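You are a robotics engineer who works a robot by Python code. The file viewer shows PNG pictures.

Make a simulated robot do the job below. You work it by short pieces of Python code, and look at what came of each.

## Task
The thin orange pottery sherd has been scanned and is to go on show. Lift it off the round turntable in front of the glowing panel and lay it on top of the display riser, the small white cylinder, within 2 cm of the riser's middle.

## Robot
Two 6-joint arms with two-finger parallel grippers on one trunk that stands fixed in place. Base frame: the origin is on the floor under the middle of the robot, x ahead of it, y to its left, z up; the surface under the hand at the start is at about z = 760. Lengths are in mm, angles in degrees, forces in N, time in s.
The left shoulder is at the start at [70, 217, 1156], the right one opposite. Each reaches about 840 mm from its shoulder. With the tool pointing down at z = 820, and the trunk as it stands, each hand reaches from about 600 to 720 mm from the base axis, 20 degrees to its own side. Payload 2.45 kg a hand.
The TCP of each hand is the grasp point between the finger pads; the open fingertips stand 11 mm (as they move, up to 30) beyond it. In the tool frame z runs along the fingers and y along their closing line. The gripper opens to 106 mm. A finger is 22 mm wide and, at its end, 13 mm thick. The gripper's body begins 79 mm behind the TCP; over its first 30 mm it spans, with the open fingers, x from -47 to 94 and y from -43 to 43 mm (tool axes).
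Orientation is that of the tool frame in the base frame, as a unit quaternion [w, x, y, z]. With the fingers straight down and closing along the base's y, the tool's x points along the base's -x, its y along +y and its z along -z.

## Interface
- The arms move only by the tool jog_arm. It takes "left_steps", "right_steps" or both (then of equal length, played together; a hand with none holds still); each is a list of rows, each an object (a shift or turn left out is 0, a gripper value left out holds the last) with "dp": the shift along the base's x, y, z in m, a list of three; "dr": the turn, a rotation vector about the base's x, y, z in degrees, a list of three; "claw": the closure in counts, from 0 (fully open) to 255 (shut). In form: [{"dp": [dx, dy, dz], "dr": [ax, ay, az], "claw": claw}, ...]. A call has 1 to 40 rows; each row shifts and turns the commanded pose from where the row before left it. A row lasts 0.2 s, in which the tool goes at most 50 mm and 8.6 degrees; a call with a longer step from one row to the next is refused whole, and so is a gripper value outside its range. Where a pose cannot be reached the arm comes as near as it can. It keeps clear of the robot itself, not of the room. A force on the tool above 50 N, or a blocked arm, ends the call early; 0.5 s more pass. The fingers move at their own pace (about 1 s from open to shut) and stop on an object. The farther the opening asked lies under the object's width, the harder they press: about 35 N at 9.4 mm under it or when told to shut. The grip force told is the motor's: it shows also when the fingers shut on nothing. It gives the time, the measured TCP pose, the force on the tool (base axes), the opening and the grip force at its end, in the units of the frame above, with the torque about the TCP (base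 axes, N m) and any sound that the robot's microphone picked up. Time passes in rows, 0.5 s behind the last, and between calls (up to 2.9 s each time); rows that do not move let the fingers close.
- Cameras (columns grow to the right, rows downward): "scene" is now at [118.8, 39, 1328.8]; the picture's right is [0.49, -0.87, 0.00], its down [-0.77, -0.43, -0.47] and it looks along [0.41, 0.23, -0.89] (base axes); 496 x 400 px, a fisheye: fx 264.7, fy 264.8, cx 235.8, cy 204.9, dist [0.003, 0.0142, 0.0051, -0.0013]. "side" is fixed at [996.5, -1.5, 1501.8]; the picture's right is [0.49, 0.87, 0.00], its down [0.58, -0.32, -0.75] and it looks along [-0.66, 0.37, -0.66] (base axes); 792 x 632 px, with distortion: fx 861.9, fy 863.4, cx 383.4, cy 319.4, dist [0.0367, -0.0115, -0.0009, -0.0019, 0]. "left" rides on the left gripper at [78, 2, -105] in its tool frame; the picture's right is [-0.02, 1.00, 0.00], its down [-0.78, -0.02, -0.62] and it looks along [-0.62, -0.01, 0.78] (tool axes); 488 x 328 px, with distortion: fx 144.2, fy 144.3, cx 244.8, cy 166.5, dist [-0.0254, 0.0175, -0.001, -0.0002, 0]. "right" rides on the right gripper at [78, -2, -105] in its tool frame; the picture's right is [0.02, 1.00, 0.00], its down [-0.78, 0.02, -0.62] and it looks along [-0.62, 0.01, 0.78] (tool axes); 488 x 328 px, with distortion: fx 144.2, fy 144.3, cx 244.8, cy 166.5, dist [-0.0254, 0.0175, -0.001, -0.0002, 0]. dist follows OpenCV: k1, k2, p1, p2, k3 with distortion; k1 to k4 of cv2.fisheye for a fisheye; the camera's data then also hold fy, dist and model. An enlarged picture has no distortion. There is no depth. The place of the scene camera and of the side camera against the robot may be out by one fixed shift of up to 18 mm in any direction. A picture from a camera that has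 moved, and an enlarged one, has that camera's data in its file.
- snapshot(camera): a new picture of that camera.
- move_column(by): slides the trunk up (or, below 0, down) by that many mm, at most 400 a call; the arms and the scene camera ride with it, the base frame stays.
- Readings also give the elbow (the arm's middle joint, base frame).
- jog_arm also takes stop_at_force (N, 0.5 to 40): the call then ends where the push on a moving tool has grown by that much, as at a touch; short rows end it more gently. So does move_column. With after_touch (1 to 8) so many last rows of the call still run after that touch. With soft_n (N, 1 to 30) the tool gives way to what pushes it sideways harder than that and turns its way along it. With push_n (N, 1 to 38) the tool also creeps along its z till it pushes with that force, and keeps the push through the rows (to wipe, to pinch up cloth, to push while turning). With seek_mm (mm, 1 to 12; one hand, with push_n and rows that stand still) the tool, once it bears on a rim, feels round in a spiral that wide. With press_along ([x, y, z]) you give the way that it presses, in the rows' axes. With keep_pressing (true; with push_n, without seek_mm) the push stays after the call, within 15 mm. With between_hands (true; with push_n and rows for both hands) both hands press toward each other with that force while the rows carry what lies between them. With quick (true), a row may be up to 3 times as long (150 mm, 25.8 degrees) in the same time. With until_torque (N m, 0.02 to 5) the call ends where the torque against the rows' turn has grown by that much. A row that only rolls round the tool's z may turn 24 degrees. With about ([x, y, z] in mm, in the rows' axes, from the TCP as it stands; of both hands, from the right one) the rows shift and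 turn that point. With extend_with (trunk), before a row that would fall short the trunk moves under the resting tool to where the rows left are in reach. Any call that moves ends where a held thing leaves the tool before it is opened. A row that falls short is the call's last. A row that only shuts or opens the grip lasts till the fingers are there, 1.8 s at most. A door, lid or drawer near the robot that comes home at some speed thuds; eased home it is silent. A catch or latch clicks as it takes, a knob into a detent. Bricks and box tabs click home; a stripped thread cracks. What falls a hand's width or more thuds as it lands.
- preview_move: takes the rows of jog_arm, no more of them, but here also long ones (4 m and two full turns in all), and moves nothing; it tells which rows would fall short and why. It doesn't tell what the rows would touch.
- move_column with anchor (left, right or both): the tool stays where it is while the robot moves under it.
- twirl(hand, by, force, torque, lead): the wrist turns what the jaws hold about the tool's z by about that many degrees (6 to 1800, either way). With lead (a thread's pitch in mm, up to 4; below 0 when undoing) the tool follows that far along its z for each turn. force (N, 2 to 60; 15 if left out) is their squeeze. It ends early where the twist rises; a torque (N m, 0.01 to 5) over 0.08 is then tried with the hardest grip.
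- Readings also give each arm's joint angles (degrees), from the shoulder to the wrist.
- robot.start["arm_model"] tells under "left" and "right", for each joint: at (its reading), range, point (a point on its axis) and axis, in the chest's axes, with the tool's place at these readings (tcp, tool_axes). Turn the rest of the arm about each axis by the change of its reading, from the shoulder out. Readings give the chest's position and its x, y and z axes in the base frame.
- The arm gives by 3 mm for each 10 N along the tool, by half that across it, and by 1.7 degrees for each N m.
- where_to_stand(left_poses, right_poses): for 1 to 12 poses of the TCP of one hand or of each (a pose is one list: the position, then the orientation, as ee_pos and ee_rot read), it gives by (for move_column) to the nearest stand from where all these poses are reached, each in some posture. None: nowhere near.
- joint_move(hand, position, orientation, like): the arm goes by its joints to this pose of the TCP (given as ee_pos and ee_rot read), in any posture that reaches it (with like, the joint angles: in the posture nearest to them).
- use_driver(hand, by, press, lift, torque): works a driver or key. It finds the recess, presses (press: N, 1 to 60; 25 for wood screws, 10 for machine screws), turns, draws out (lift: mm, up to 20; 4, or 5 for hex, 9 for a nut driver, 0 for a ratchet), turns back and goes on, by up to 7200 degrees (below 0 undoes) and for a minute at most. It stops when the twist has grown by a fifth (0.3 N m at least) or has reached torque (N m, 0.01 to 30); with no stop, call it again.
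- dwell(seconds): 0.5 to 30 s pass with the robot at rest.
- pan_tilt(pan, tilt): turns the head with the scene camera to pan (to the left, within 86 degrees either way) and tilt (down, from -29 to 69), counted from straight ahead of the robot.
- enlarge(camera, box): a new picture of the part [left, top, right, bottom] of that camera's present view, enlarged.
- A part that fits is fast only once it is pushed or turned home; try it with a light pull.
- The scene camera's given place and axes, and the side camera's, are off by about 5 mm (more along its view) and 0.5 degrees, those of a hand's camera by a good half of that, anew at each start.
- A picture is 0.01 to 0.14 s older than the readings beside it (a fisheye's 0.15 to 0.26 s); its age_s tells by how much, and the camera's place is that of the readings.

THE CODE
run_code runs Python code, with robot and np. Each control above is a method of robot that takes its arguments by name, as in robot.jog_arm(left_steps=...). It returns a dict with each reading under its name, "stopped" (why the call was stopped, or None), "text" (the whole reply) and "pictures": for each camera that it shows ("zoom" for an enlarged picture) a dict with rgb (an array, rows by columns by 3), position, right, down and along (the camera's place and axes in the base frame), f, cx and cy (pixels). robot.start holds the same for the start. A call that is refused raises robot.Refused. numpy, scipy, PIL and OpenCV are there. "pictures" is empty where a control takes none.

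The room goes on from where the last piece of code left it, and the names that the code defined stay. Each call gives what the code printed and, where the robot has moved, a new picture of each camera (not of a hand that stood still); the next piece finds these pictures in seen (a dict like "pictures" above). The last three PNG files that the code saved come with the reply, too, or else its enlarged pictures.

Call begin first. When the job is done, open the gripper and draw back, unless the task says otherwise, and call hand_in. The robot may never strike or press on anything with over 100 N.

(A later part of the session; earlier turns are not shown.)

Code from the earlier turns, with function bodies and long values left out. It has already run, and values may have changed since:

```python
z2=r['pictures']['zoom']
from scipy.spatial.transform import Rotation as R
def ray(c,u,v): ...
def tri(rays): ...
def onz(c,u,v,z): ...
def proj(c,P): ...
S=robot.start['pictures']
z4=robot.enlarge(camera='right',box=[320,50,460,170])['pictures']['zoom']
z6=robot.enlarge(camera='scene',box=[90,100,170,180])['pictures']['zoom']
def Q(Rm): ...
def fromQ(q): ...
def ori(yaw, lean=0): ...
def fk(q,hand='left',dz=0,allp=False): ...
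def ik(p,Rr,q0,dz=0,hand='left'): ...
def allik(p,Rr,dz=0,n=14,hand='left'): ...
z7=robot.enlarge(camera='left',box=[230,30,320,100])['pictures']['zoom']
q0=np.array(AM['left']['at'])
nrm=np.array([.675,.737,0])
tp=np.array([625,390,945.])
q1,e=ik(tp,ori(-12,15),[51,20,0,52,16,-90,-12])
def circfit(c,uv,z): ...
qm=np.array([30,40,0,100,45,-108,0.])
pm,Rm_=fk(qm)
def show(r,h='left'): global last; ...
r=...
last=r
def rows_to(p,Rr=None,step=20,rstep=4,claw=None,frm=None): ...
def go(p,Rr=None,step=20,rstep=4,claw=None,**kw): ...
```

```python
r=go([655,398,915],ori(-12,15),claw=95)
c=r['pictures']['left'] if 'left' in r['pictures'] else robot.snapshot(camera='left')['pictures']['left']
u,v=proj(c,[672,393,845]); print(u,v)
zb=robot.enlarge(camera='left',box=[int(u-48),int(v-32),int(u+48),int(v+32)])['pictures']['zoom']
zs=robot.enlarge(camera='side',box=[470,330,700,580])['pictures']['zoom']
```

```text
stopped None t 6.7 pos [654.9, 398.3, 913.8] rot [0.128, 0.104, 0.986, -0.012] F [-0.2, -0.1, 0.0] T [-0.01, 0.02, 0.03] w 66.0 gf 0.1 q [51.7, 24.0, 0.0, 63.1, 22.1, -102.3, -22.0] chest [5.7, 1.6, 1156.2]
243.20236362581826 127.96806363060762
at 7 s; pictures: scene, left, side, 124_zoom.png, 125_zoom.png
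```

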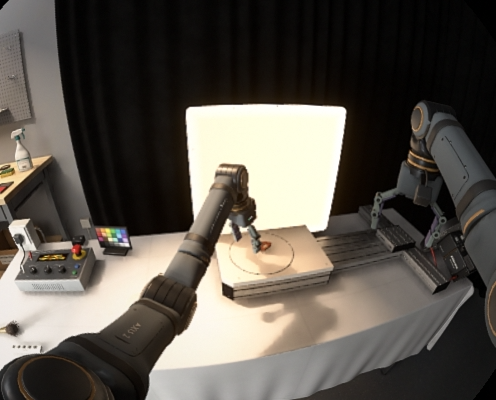

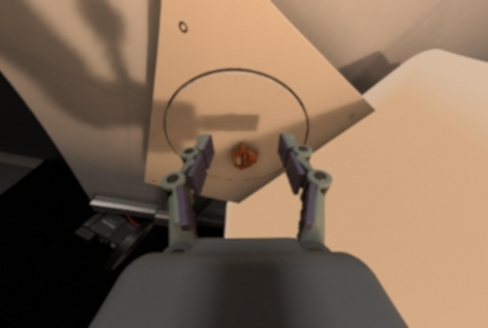

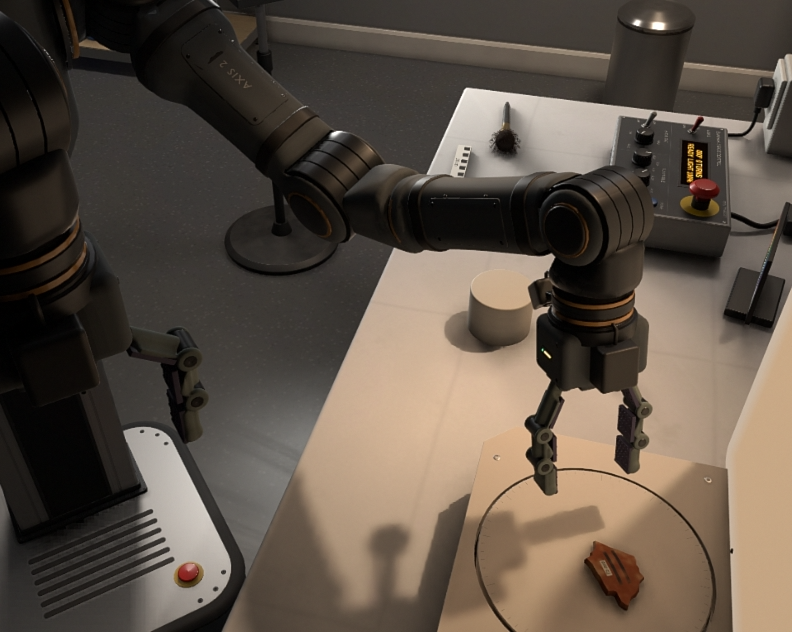

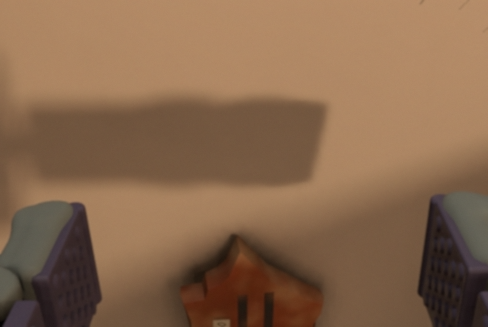

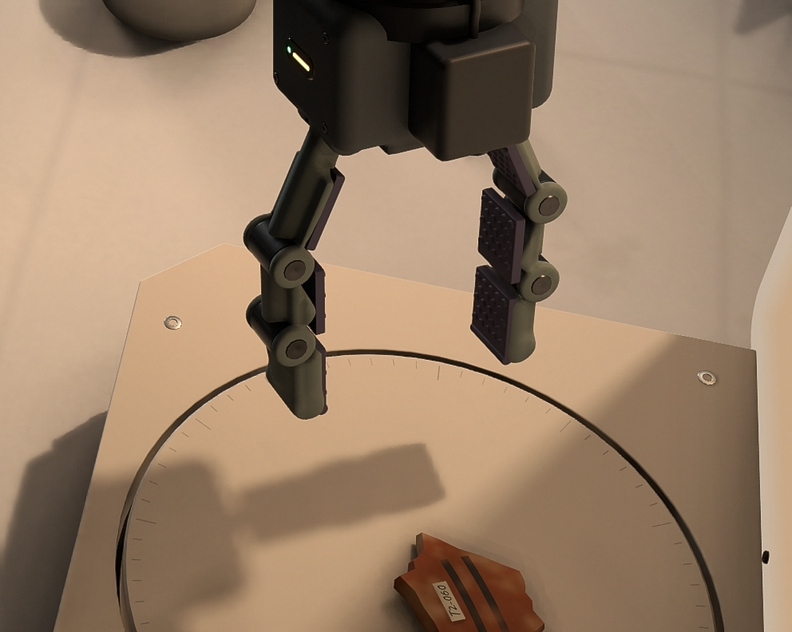

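```python
print(r['text'])
s1=robot.enlarge(camera='side',box=[550,520,680,630])['pictures']['zoom']
rr=robot.dwell(seconds=3); show(rr); print(rr['text'][-300:])
s2=robot.enlarge(camera='side',box=[550,520,680,630])['pictures']['zoom']
zb=robot.enlarge(camera='left',box=[215,135,275,175])['pictures']['zoom']
```

```text
time_s: 6.7
left_ee_pos: [654.9, 398.3, 913.8]
left_ee_rot: [0.128, 0.104, 0.986, -0.012]
left_contact_force: [-0.2, -0.1, 0.0]
left_torque: [-0.01, 0.02, 0.03]
left_grip_width: 66.0
left_finger_force: 0.1
left_joint angles: [51.7, 24.0, 0.0, 63.1, 22.1, -102.3, -22.0]
left_elbow: [301.2, 336.8, 1010.8]
right_ee_pos: [627.2, 16.6, 1109.9]
right_ee_rot: [-0.001, 0.0, 1.0, -0.001]
right_contact_force: [-0.6, 0.2, 0.3]
right_torque: [-0.04, 0.02, 0.02]
right_grip_width: 105.9
right_finger_force: 0.1
right_joint angles: [103.9, -21.8, 0.0, 6.4, 5.3, -109.2, 23.0]
right_elbow: [334.6, -106.8, 1250.4]
left joints allow a turn about the tool's z of: [150.0, -190.0]
trunk travel left (down, up): [-628.0, 312.0]
chest position: [5.7, 1.6, 1156.2]
chest axes: [[1.0, 0.0, -0.004], [0.0, 1.0, -0.0015], [0.004, 0.0015, 1.0]]
head pan, tilt: [35.0, 30.1]
stopped None t 9.7 pos [655.1, 398.2, 913.6] rot [0.129, 0.104, 0.986, -0.012] F [-0.4, 0.9, -0.1] T [-0.04, 0.0, -0.01] w 66.0 gf 0.1 q [51.5, 23.9, 0.0, 63.2, 22.1, -102.2, -21.9] chest [5.7, 1.6, 1156.2]
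_force: 0.1
right_joint angles: [103.9, -21.8, 0.0, 6.4, 5.3, -109.2, 23.0]
right_elbow: [334.6, -106.8, 1250.4]
trunk travel left (down, up): [-628.0, 312.0]
chest position: [5.7, 1.6, 1156.2]
chest axes: [[1.0, 0.0, -0.0041], [0.0, 1.0, -0.0015], [0.0041, 0.0015, 1.0]]
head pan, tilt: [35.0, 30.1]
at 10 s; pictures: scene, side, 127_zoom.png, 129_zoom.png, 130_zoom.png
```

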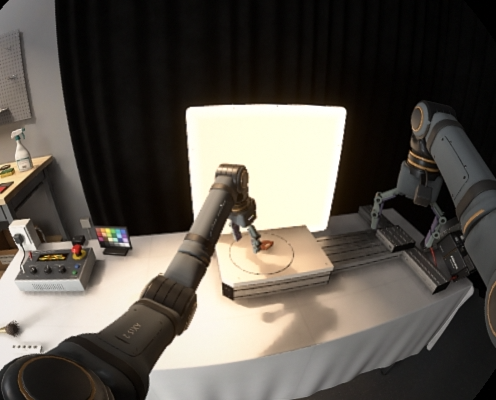

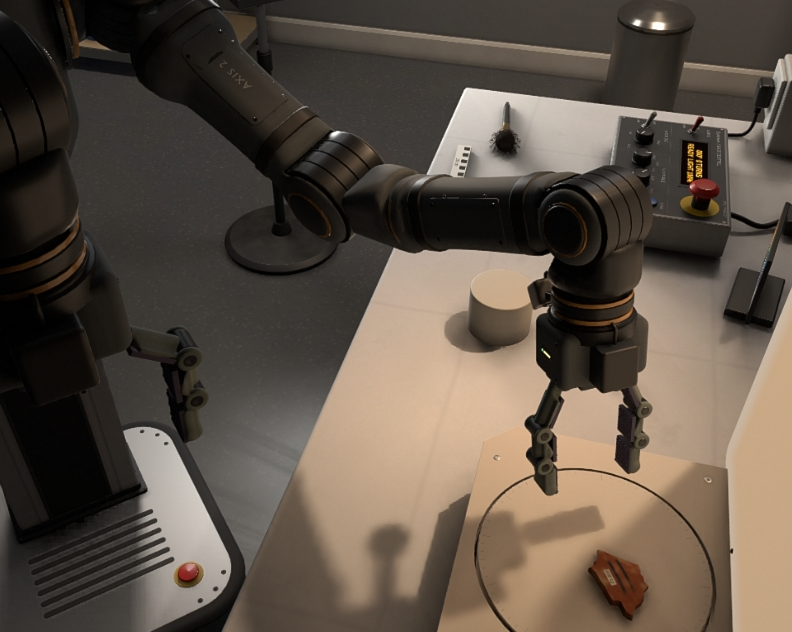

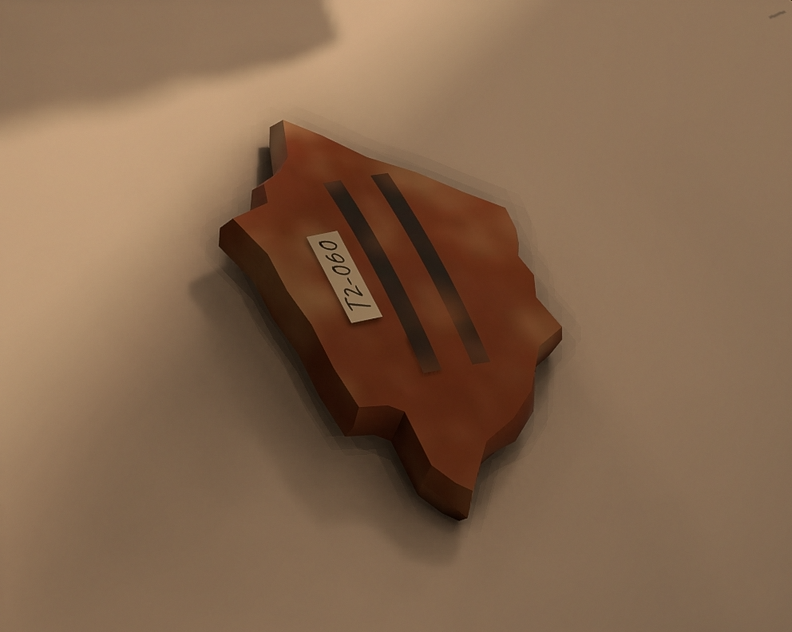

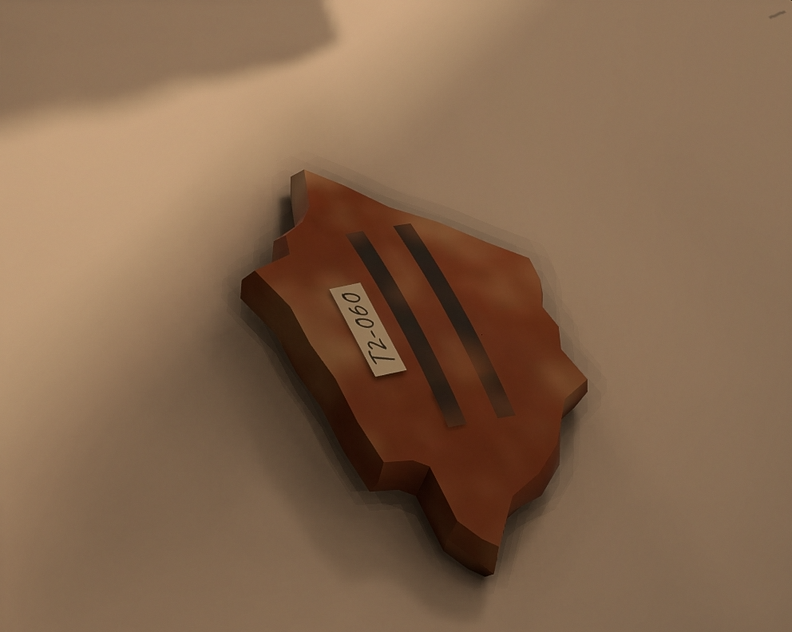

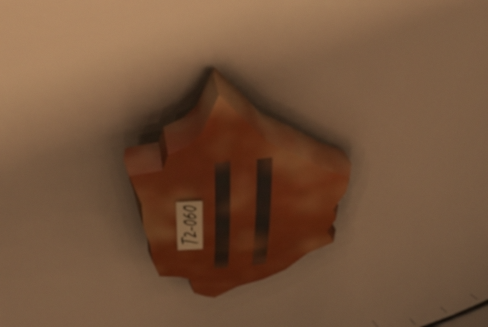

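```python
def sherd_px(c):
    im=c['rgb'].astype(float); m=(im[...,0]>1.75*im[...,1])&(im[...,0]>50)
    ys,xs=np.nonzero(m); return xs.mean(),ys.mean(),len(xs)
print(sherd_px(s1),sherd_px(s2))
for i in range(3):
    rr=robot.dwell(seconds=2); last=rr
    s3=robot.enlarge(camera='side',box=[550,520,680,630])['pictures']['zoom']; print(rr['time_s'],sherd_px(s3))
zc=robot.enlarge(camera='right',box=[330,90,420,170])['pictures']['zoom']
zd=robot.enlarge(camera='scene',box=[235,220,295,275])['pictures']['zoom']
```

```text
(np.float64(412.7920998325741), np.float64(304.5085854456255), 51366) (np.float64(439.39483294483296), np.float64(357.1826923076923), 51480)
11.7 (np.float64(439.428026172301), np.float64(357.39692709144725), 51352)
13.7 (np.float64(439.21990853361876), np.float64(357.2426583633356), 51385)
15.7 (np.float64(439.3859208656896), np.float64(357.3125669021623), 51381)
at 16 s; pictures: scene, side, 137_zoom.png, 138_zoom.png, 139_zoom.png
```

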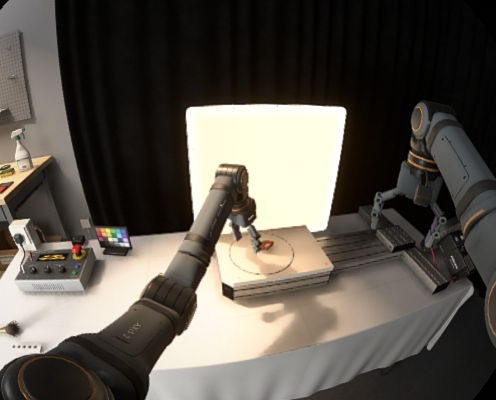

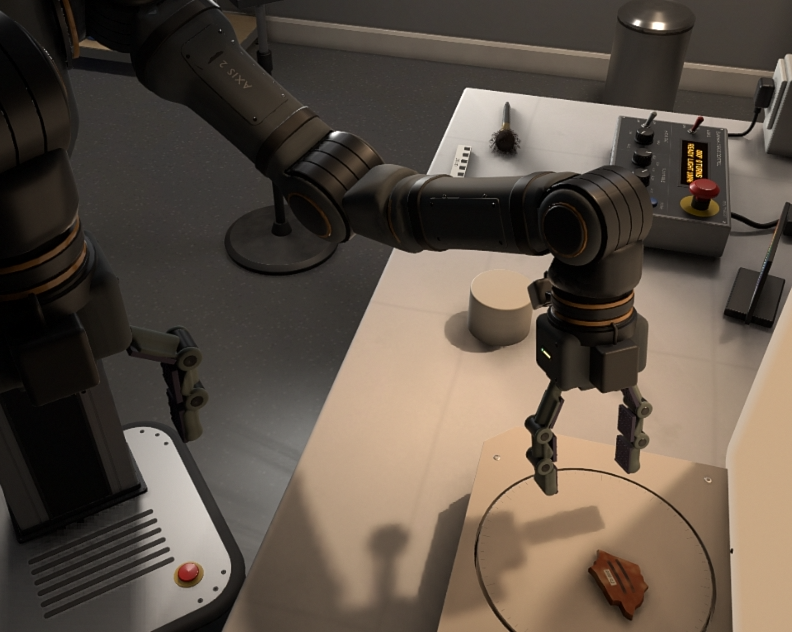

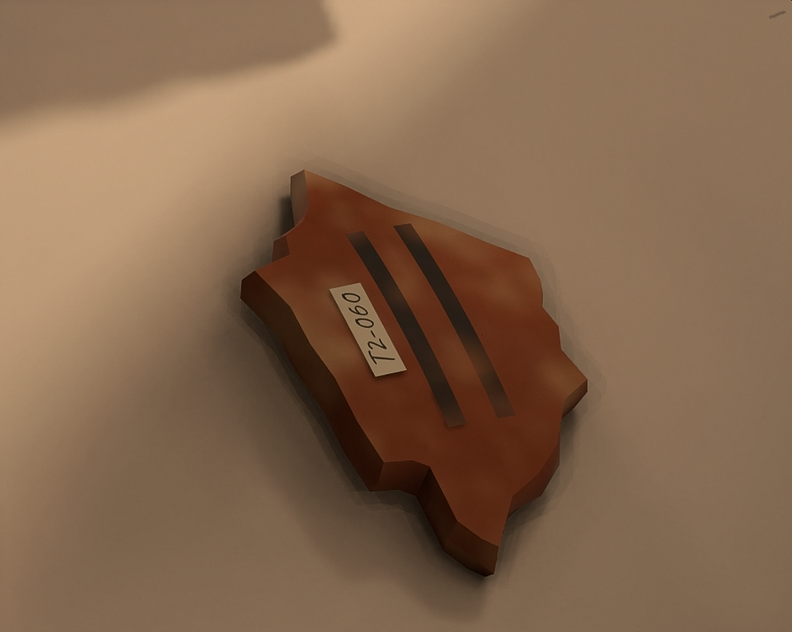

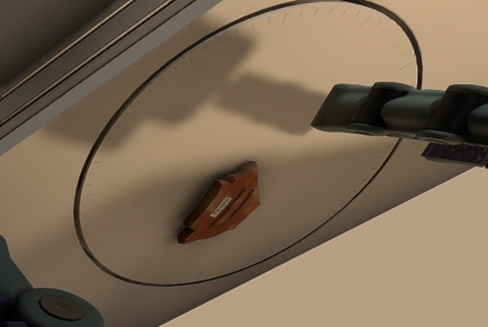

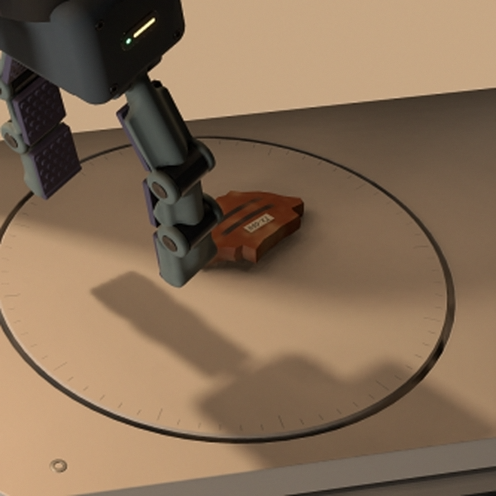

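```python
fe={'A':((305,170),(219,104)),'B':((530,258),(349,166)),'C':((587,379),(333,241)),'F':((497,546),(213,296)),'H':((384,461),(161,276)),'I':((254,271),(130,176)),
'L1':((330,289),(177,201)),'L3':((405,371),(202,250)),'s1a':((356,234),(223,163)),'s1b':((454,427),(220,266)),'s2a':((403,226),(265,159)),'s2b':((505,416),(259,264))}
F3={}
for k,(a,b) in fe.items():
    p,e=tri([ray(s3,*a),ray(zb,*b)]); F3[k]=p; print(k,p,np.round(e,1), 'leftonly',onz(zb,*b,p[2]))
print('label',tri([ray(s3,368,330),ray(zb,189.5,225.5),ray(zc,221,207),ray(zd,259,224)]))
print('label',tri([ray(zb,189.5,225.5),ray(zc,221,207)]))
# fingertips in the side picture, to check the side camera's shift
Rt=fromQ(last['left_ee_rot']).as_matrix(); tp=np.array(last['left_ee_pos'])
for y in (-33,33):
  for x in (-11,11):
    for zz in (11,20,25): print(y,x,zz,proj(zs,tp+Rt@[x,y,zz]),proj(zd,tp+Rt@[x,y,zz]))
for dz in (-100,-50,0):
  for lean in (20,25,28,30,35):
    print(dz,lean,[ (lambda r:(r[0].round(0).tolist(),round(float(r[1]),1)))(ik(np.array([733,378,z]),ori(-12,lean),[51,20,0,52,16,-90,-12],dz)) for z in (850,900)])
```

```text
A [706.1 380.9 844.4] [1.9 1.9] leftonly [707.5 382.4 844.4]
B [733.1 401.7 841.3] [1.1 1.1] leftonly [733.9 402.6 841.3]
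C [753.8 394.5 843.2] [1.5 1.5] leftonly [755.1 395.7 843.2]
F [768.  364.5 842.9] [1.4 1.4] leftonly [769.2 365.5 842.9]
H [751.4 357.  847.4] [1.7 1.7] leftonly [752.8 358.2 847.4]
I [717.7 360.5 847.9] [1.8 1.8] leftonly [719.1 361.8 847.9]
L1 [726.  367.8 849. ] [1.6 1.6] leftonly [727.3 369.  849. ]
L3 [742.2 368.5 849.2] [1.7 1.7] leftonly [743.6 369.7 849.2]
s1a [719.6 378.6 846.8] [1.6 1.6] leftonly [720.9 379.9 846.8]
s1b [751.8 370.  846.8] [1.7 1.7] leftonly [753.2 371.2 846.8]
s2a [721.5 386.4 845.8] [1.7 1.7] leftonly [722.8 387.7 845.8]
s2b [753.8 378.1 846.2] [1.7 1.7] leftonly [755.3 379.3 846.2]
label (array([735.3, 365. , 850.5]), [1.165500292569284, 4.522784134310887, 3.5193057019403717, 7.754119494900405])
label (array([734.2, 369.5, 849.7]), [0.2632693541683929, 0.26326935416823594])
-33 -11 11 [340.8 373.6] [163.3 211.5]
-33 -11 20 [340.4 394.7] [166.5 225.8]
-33 -11 25 [340.2 406.3] [168.2 233.6]
-33 11 11 [311.7 337.4] [126.3 245.4]
-33 11 20 [311.4 358.1] [129.7 259.6]
-33 11 25 [311.3 369.6] [131.6 267.4]
33 -11 11 [513.6 328.6] [ 51.9 140.2]
33 -11 20 [512.3 349.6] [ 55.6 154.3]
33 -11 25 [511.5 361.1] [ 57.7 162. ]
33 11 11 [480.8 294.2] [ 15.4 171.4]
33 11 20 [479.7 314.8] [ 19.5 185.4]
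33 11 25 [479.1 326.2] [ 21.7 193.1]
-100 20 [([75.0, 17.0, 0.0, 28.0, 14.0, -85.0, -27.0], 0.0), ([81.0, 17.0, 0.0, 25.0, 12.0, -89.0, -27.0], 0.0)]
-100 25 [([66.0, 19.0, 0.0, 41.0, 19.0, -86.0, -25.0], 0.0), ([72.0, 19.0, 0.0, 41.0, 17.0, -91.0, -25.0], 0.0)]
-100 28 [([63.0, 20.0, 0.0, 47.0, 22.0, -85.0, -25.0], 0.0), ([68.0, 20.0, 0.0, 47.0, 20.0, -90.0, -24.0], 0.0)]
-100 30 [([60.0, 20.0, 0.0, 50.0, 23.0, -85.0, -24.0], 0.0), ([66.0, 20.0, 0.0, 50.0, 22.0, -89.0, -23.0], 0.0)]
-100 35 [([55.0, 22.0, 0.0, 57.0, 28.0, -82.0, -23.0], 0.0), ([61.0, 22.0, 0.0, 57.0, 26.0, -87.0, -22.0], 0.0)]
-50 20 [([71.0, 17.0, 0.0, 25.0, 15.0, -79.0, -28.0], 0.0), ([75.0, 17.0, 0.0, 28.0, 14.0, -85.0, -27.0], 0.0)]
-50 25 [([63.0, 19.0, 0.0, 39.0, 20.0, -80.0, -26.0], 0.0), ([66.0, 19.0, 0.0, 41.0, 19.0, -86.0, -25.0], 0.0)]
-50 28 [([59.0, 19.0, 0.0, 45.0, 22.0, -80.0, -26.0], 0.0), ([63.0, 20.0, 0.0, 47.0, 22.0, -85.0, -25.0], 0.0)]
-50 30 [([56.0, 20.0, 0.0, 48.0, 24.0, -79.0, -25.0], 0.0), ([60.0, 20.0, 0.0, 50.0, 23.0, -85.0, -24.0], 0.0)]
-50 35 [([51.0, 22.0, 0.0, 55.0, 28.0, -76.0, -24.0], 0.0), ([55.0, 22.0, 0.0, 57.0, 28.0, -82.0, -23.0], 0.0)]
0 20 [([74.0, 16.0, 0.0, 11.0, 14.0, -68.0, -30.0], 1.4), ([71.0, 17.0, 0.0, 25.0, 15.0, -79.0, -28.0], 0.0)]
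0 25 [([61.0, 18.0, 0.0, 34.0, 20.0, -73.0, -28.0], 0.0), ([63.0, 19.0, 0.0, 39.0, 20.0, -80.0, -26.0], 0.0)]
0 28 [([57.0, 19.0, 0.0, 40.0, 23.0, -73.0, -28.0], 0.0), ([59.0, 19.0, 0.0, 45.0, 22.0, -80.0, -26.0], 0.0)]
0 30 [([54.0, 19.0, 0.0, 43.0, 25.0, -72.0, -27.0], 0.0), ([56.0, 20.0, 0.0, 48.0, 24.0, -79.0, -25.0], 0.0)]
0 35 [([49.0, 21.0, 0.0, 50.0, 29.0, -69.0, -27.0], 0.0), ([51.0, 22.0, 0.0, 55.0, 28.0, -76.0, -24.0], 0.0)]
at 16 s; pictures: none, as the robot has not moved
```

```python
r=robot.move_column(by=-70,anchor='left'); show(r)
r=go([712,384,897],ori(-7,20),claw=110,step=12)
c=robot.snapshot(camera='left')['pictures']['left']
ze=robot.enlarge(camera='left',box=[190,105,300,180])['pictures']['zoom']
zs=robot.enlarge(camera='side',box=[540,470,720,630])['pictures']['zoom']
```

```text
stopped None t 17.9 pos [655.1, 398.6, 913.4] rot [0.129, 0.104, 0.986, -0.012] F [0.0, -0.4, 0.2] T [-0.02, 0.02, -0.01] w 66.0 gf 0.1 q [59.2, 23.9, 0.0, 62.9, 20.6, -109.4, -22.0] chest [4.8, 1.8, 1085.2]
stopped None t 19.6 pos [712.0, 384.7, 897.6] rot [0.174, 0.062, 0.983, -0.01] F [-0.3, 0.0, 0.2] T [-0.01, 0.01, 0.01] w 59.8 gf 0.0 q [65.7, 19.1, 0.0, 47.8, 15.6, -95.3, -19.3] chest [4.9, 1.7, 1085.2]
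at 20 s; pictures: scene, right, left, side, 145_zoom.png, 146_zoom.png
```

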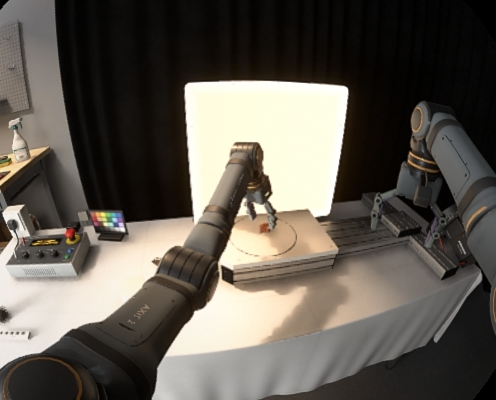

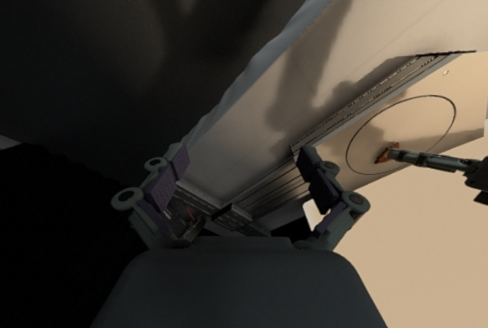

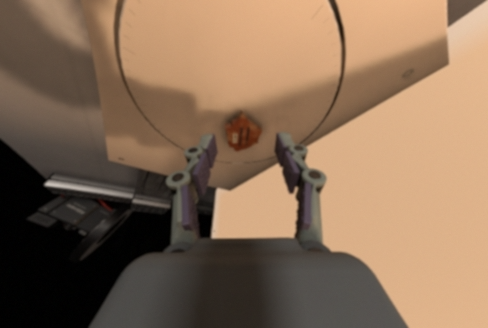

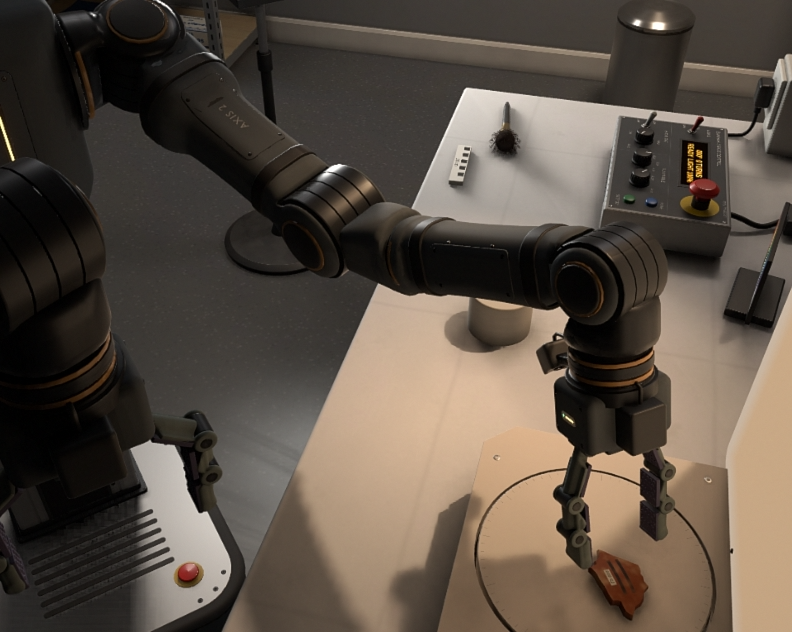

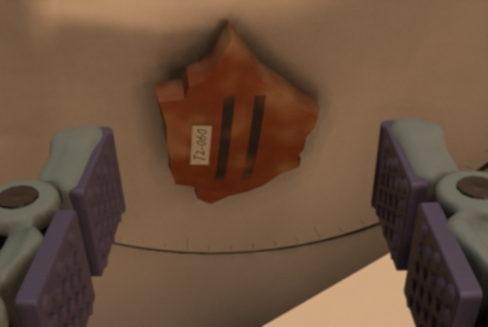

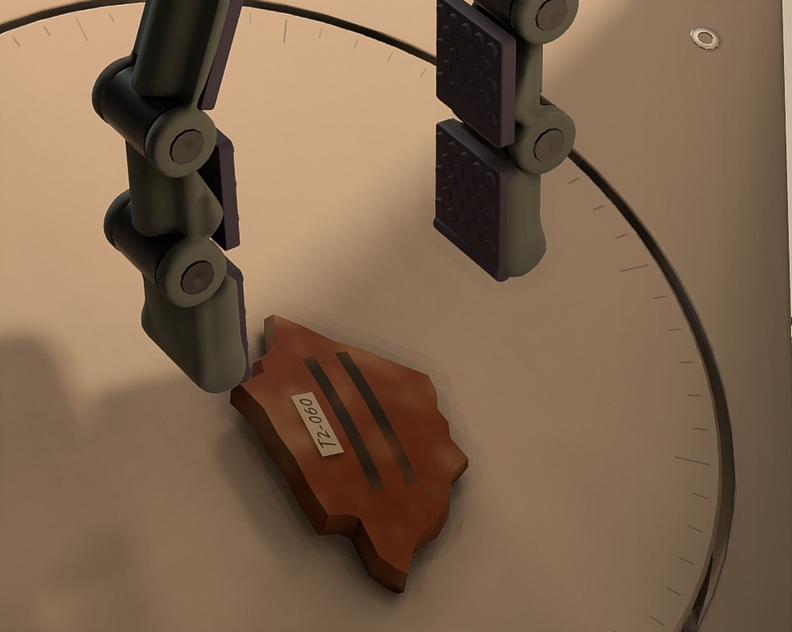

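```python
Rt=fromQ(last['left_ee_rot']).as_matrix(); tp=np.array(last['left_ee_pos'])
def totool(p): return Rt.T@(p-tp)
def onplane(c,u,v,p0,n):
    o,d=ray(c,u,v); return o+d*((p0-o)@n)/(d@n)
for nm,(u,v),x in (('L+',(111,128),11),('L-',(124,205),-11),('R+',(383,122),11),('R-',(374,202),-11)):
    print(nm,totool(onplane(ze,u,v,tp+Rt[:,0]*x,Rt[:,0])), totool(onplane(ze,u,v,tp+Rt[:,1]*(29.9 if nm[0]=='R' else -29.9),Rt[:,1])))
for a,b in (((383,122),(434,222)),((374,202),(500,281))):
    p,e=tri([ray(ze,*a),ray(zs,*b)]); print(p,totool(p),e)
fe2={'A':(230,46),'B':(319,113),'C':(298,166),'F':(211,203),'H':(176,184),'I':(160,103),'L1':(193,126),'L3':(209,165),'s1a':(229,97),'s1b':(220,178),'s2a':(260,96),'s2b':(247,179)}
for k,b in fe2.items():
    p,e=tri([ray(s3,*fe[k][0]),ray(ze,*b)]); p2,e2=tri([ray(zb,*fe[k][1]),ray(ze,*b)]); print(k,p,np.round(e,1),p2,np.round(e2,1),onz(ze,*b,p[2]))
# turntable height from the rim
for z in (828,832,836,840):
    print(z,circfit(c,[(118,45),(343,55),(241,164),(133,110),(330,110)],z)[:2], circfit(S['side'],[(475,553),(574,468),(716,590),(680,520),(510,484)],z)[:2], circfit(z4,[(262,108),(328,155),(97,252),(148,299),(240,272),(150,160)],z)[:2])
print(tri([ray(c,408,74),ray(zs,705,38)]))
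```

```text
L+ [ 11.  -32.1  32.7] [ 15.4 -29.9  23.5]
L- [-11.  -32.3  33.4] [ -4.8 -29.9  23.6]
R+ [11. 32. 33.] [15.4 29.9 23.7]
R- [-11.   32.2  32.7] [-4.5 29.9 22.6]
[713.4 414.8 865.4] [13.3 29.9 29.5] [1.346590490602585, 1.3465904906027442]
[734.8 412.6 871.9] [-9.1 30.5 30.8] [1.3075846099266446, 1.3075846099263773]
A [705.2 380.9 843.1] [1.1 1.1] [699.9 383.5 851.3] [0.8 0.8] [706.  381.7 843.1]
B [732.9 401.5 841.2] [0.8 0.8] [734.5 402.4 840.5] [0.3 0.3] [733.5 402.2 841.2]
C [753.2 394.2 842.2] [0.7 0.7] [753.  395.4 843.8] [0.9 0.9] [753.8 394.8 842.2]
F [767.4 364.4 842. ] [0.8 0.8] [762.3 366.7 847.2] [0.7 0.7] [768.1 365.  842. ]
H [750.7 356.7 846.4] [0.8 0.8] [740.2 361.3 856.4] [0.8 0.8] [751.4 357.4 846.4]
I [717.  360.5 846.9] [1.1 1.1] [709.7 364.6 856.1] [0.6 0.6] [717.8 361.3 846.9]
L1 [725.4 367.6 848.2] [0.9 0.9] [720.2 370.4 854.6] [0.7 0.7] [726.1 368.3 848.2]
L3 [741.5 368.6 848.1] [1.2 1.2] [732.6 372.1 857.3] [0.7 0.7] [742.4 369.5 848.1]
s1a [718.9 378.5 845.8] [0.9 0.9] [714.4 380.8 852.1] [0.8 0.8] [719.6 379.2 845.8]
s1b [751.  370.1 845.4] [1.1 1.1] [740.1 373.8 856. ] [0.8 0.8] [751.9 371.  845.4]
s2a [720.8 386.3 844.7] [0.9 0.9] [716.9 388.2 850.4] [0.8 0.8] [721.5 387.1 844.7]
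s2b [753.1 378.1 845. ] [1.1 1.1] [746.9 380.5 851.8] [0.8 0.8] [754. 379. 845.]
828 (array([714.3, 370.4]), np.float64(111.1)) (array([704.4, 373.9]), np.float64(104.7)) (array([710.8, 380.4]), np.float64(103.3))
832 (array([711.3, 371.2]), np.float64(107.9)) (array([706.1, 371.6]), np.float64(104.1)) (array([709.1, 376.6]), np.float64(102.3))
836 (array([708.2, 372. ]), np.float64(104.8)) (array([707.8, 369.4]), np.float64(103.5)) (array([707.4, 372.8]), np.float64(101.2))
840 (array([705.1, 372.8]), np.float64(101.6)) (array([709.6, 367.2]), np.float64(102.9)) (array([705.7, 369. ]), np.float64(100.1))
(array([690.9, 528. , 836.2]), [1.5825063534409087, 1.5825063534410437])
at 20 s; pictures: none, as the robot has not moved
```

```python
r=go([727.7,381.6,882],ori(-7,20),claw=122,step=6,stop_at_force=5)
ze=robot.enlarge(camera='left',box=[190,105,300,180])['pictures']['zoom']
zs=robot.enlarge(camera='side',box=[560,510,700,630])['pictures']['zoom']
zr=robot.enlarge(camera='right',box=[355,130,425,180])['pictures']['zoom']
```

```text
stopped None t 21.1 pos [728.4, 380.7, 881.7] rot [0.174, 0.062, 0.983, -0.01] F [-0.1, 0.1, 0.2] T [-0.03, -0.01, 0.03] w 54.9 gf 0.1 q [69.3, 17.6, 0.0, 38.5, 13.7, -89.6, -20.5] chest [5.0, 1.7, 1085.2]
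at 21 s; pictures: scene, left, side, 150_zoom.png, 151_zoom.png, 152_zoom.png
```

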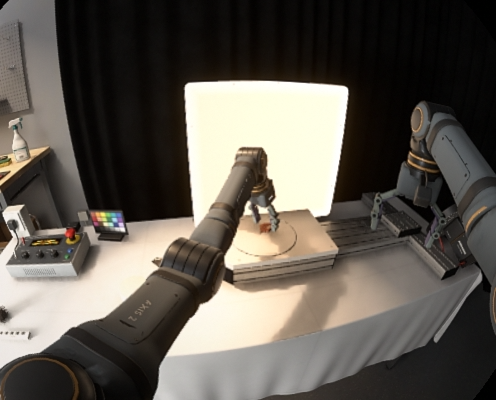

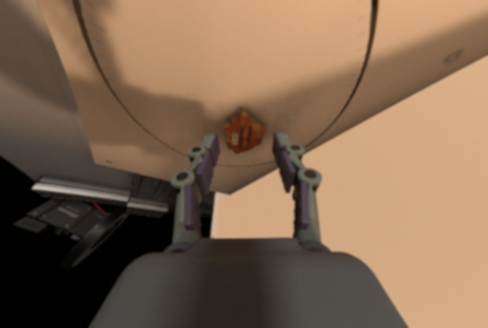

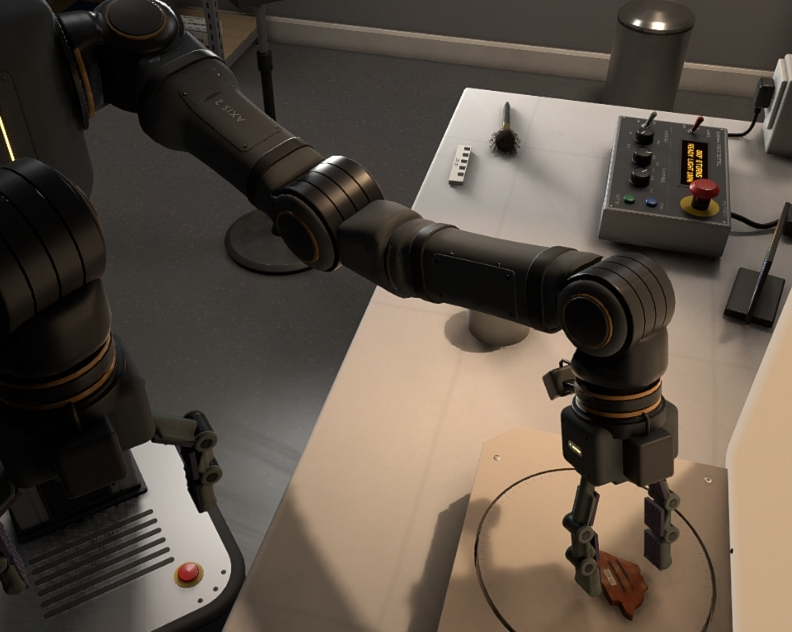

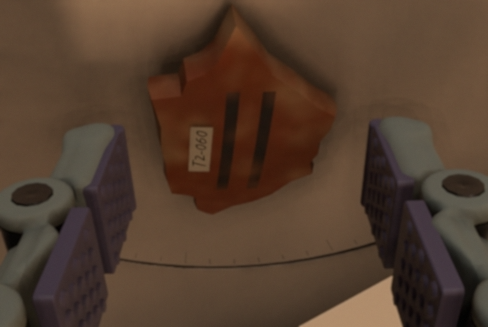

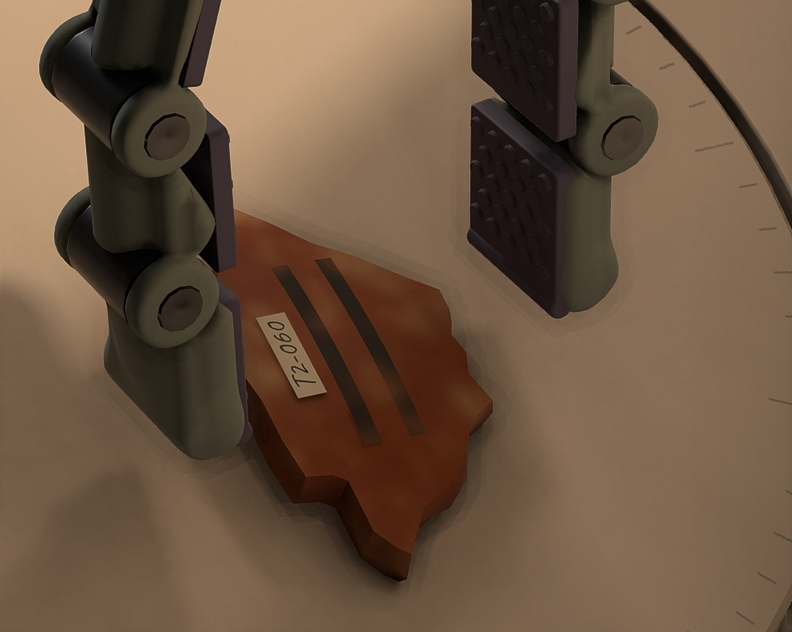

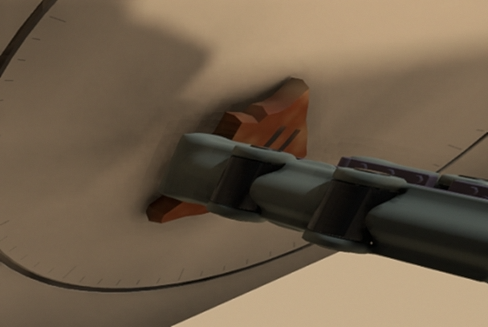

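```python
Rt=fromQ(last['left_ee_rot']).as_matrix(); tp=np.array(last['left_ee_pos'])
for nm,a,b in (('corner',(369,124),(468,236)),('corner2',(361,203),(558,317)),('B',(336,115),(441,290)),('H',(171,192),(305,476))):
    p,e=tri([ray(ze,*a),ray(zs,*b)]); print(nm,p,totool(p),np.round(e,1))
print('I',totool(onz(ze,151,100,846.9)))
r=robot.jog_arm(left_steps=[{'dp':[-0.0012,-0.0003,-0.004]},{'dp':[0,0,-0.003]}]+[{'dp':[0,0,-0.001]}]*12,stop_at_force=2.5); show(r)
ze=robot.enlarge(camera='left',box=[190,105,300,180])['pictures']['zoom']
zs=robot.enlarge(camera='side',box=[560,510,700,630])['pictures']['zoom']
```

```text
corner [730.6 407.7 849.3] [12.2 27.  30. ] [1. 1.]
corner2 [751.8 405.7 855.9] [-10.   27.7  31.2] [0.8 0.8]
B [733.6 400.8 842.5] [11.  20.6 37.7] [0.9 0.9]
H [750.8 356.2 846.9] [-11.9 -21.6  41.3] [0.8 0.8]
I [ 18.5 -21.5  30.2]
stopped stopped in row 10 (left hand): the force on the tool changed by as much as was asked; the commanded pose now lies on the row's line, as far along as the tool got t 23.6 pos [727.0, 381.0, 870.6] rot [0.174, 0.062, 0.983, -0.01] F [-0.9, 0.6, 1.5] T [-0.02, 0.02, -0.01] w 54.9 gf 0.3 q [67.4, 17.8, 0.0, 39.9, 14.3, -89.3, -20.4] chest [4.7, 1.5, 1085.1]
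at 24 s; pictures: scene, left, side, 155_zoom.png, 156_zoom.png
```

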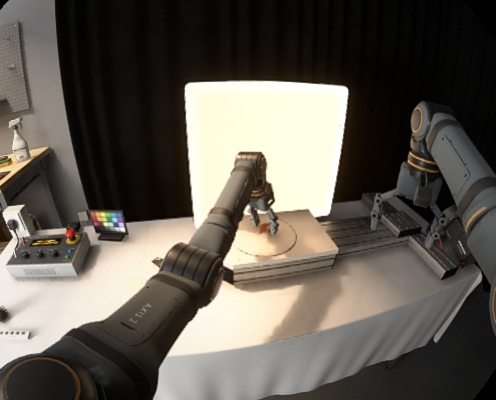

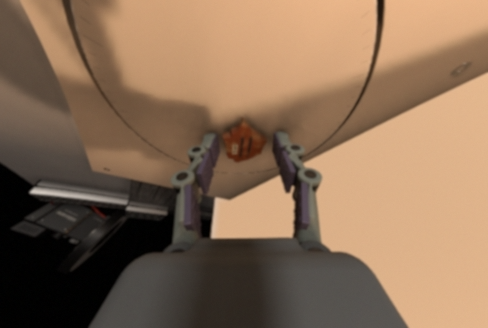

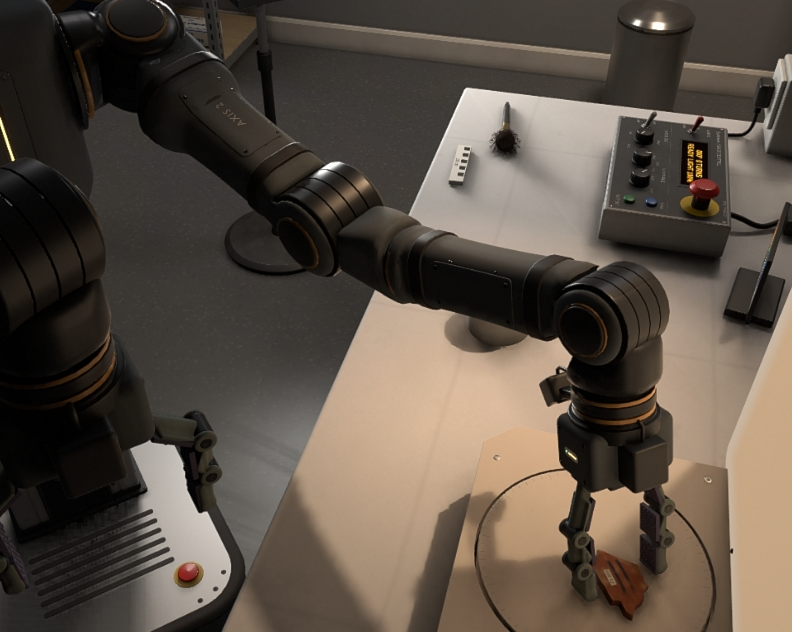

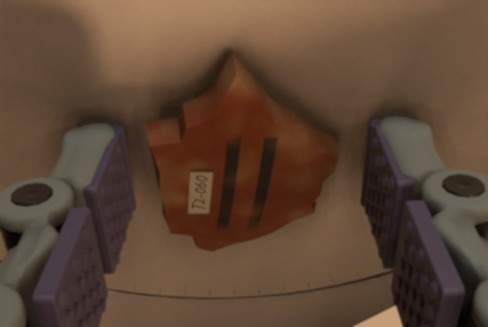

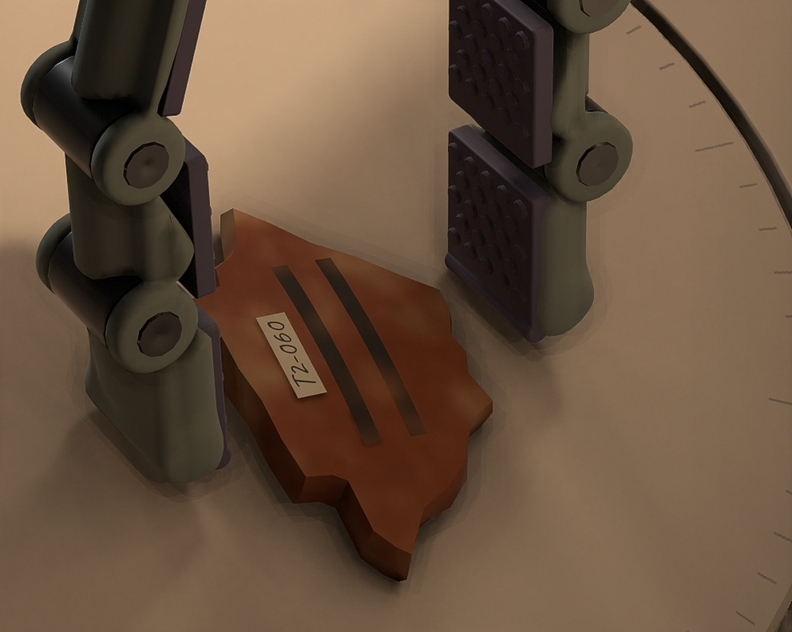

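```python
r=robot.jog_arm(left_steps=[{'dp':[-0.001,0,0.0022]},{'dp':[0,0,0]}]); show(r)
r=robot.jog_arm(left_steps=[{'claw':131},{'claw':140},{'claw':149},{'claw':157},{'claw':164},{'dp':[0,0,0]},{'dp':[0,0,0]},{'dp':[0,0,0]}]); show(r)
ze=robot.enlarge(camera='left',box=[190,105,300,180])['pictures']['zoom']
zs=robot.enlarge(camera='side',box=[560,510,700,630])['pictures']['zoom']
zr=robot.enlarge(camera='right',box=[355,130,425,180])['pictures']['zoom']
```

```text
stopped None t 24.4 pos [726.1, 380.4, 873.4] rot [0.174, 0.062, 0.983, -0.01] F [0.2, 0.5, 0.0] T [0.01, 0.02, -0.02] w 54.9 gf 0.1 q [67.4, 17.8, 0.0, 40.3, 14.3, -89.7, -20.3] chest [4.9, 1.7, 1085.2]
stopped None t 26.6 pos [726.0, 380.4, 873.7] rot [0.175, 0.059, 0.983, -0.011] F [0.6, -0.3, 1.9] T [0.0, 0.0, 0.01] w 42.2 gf 12.8 q [67.2, 17.8, 0.0, 40.8, 14.2, -89.7, -19.9] chest [4.8, 1.5, 1085.2]
at 27 s; pictures: scene, left, side, 160_zoom.png, 161_zoom.png, 162_zoom.png
```

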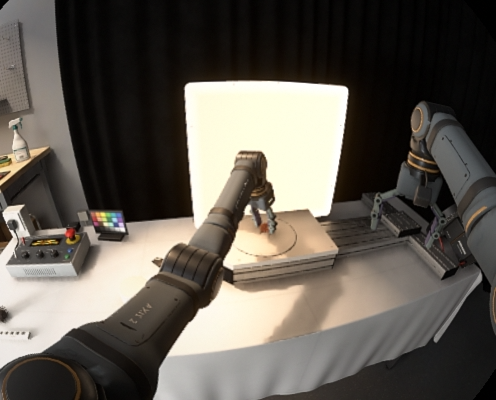

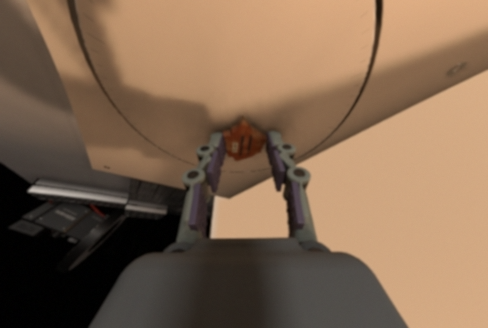

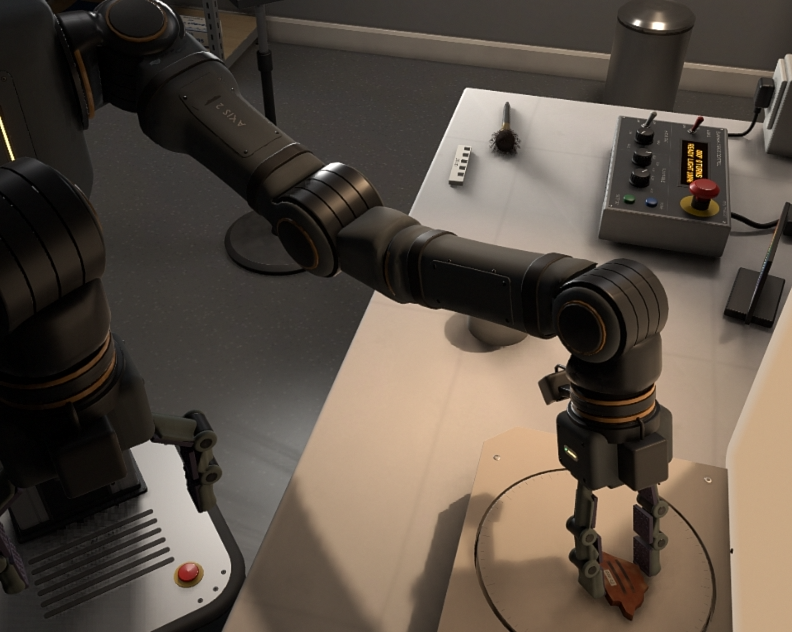

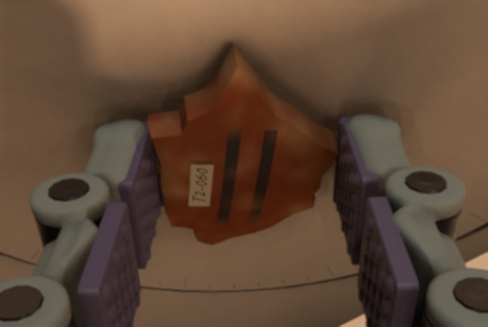

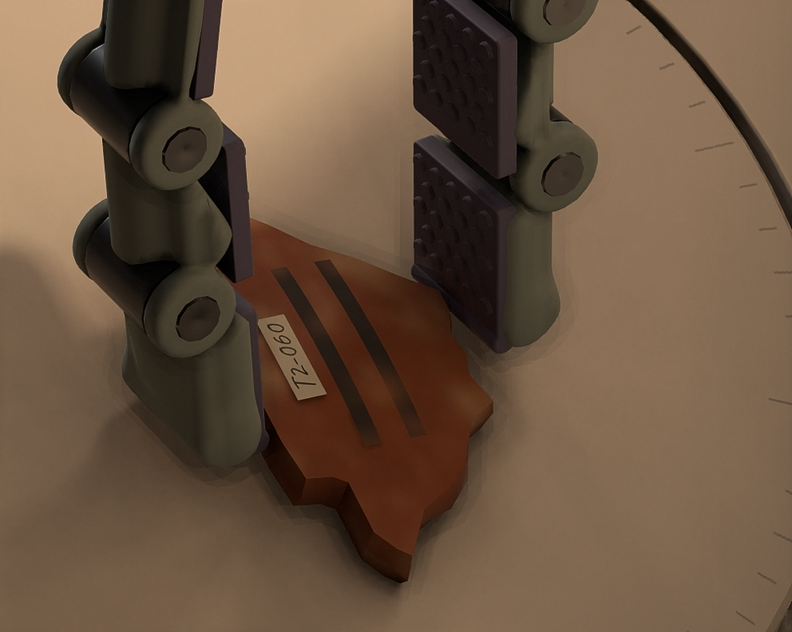

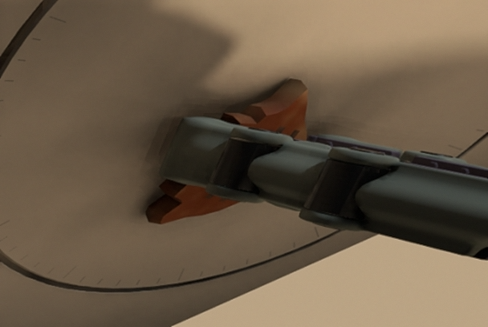

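```python
grasp_tp=np.array(last['left_ee_pos']); grasp_R=fromQ(last['left_ee_rot']); ze_g=ze
r=robot.jog_arm(left_steps=[{'dp':[0,0,0.001]}]*2+[{'dp':[0,0,0.002]}]*5+[{'dp':[0,0,0]}]*3); show(r)
ze=robot.enlarge(camera='left',box=[190,105,300,180])['pictures']['zoom']
zs=robot.enlarge(camera='side',box=[560,510,700,630])['pictures']['zoom']
zr=robot.enlarge(camera='right',box=[355,130,425,180])['pictures']['zoom']
```

```text
stopped None t 28.9 pos [724.0, 380.3, 884.9] rot [0.175, 0.059, 0.983, -0.011] F [-0.4, 0.2, -0.8] T [0.0, 0.02, 0.03] w 42.2 gf 12.9 q [68.3, 17.8, 0.0, 40.9, 14.0, -90.9, -19.8] chest [5.0, 1.7, 1085.2]
at 29 s; pictures: scene, left, side, 165_zoom.png, 166_zoom.png, 167_zoom.png
```

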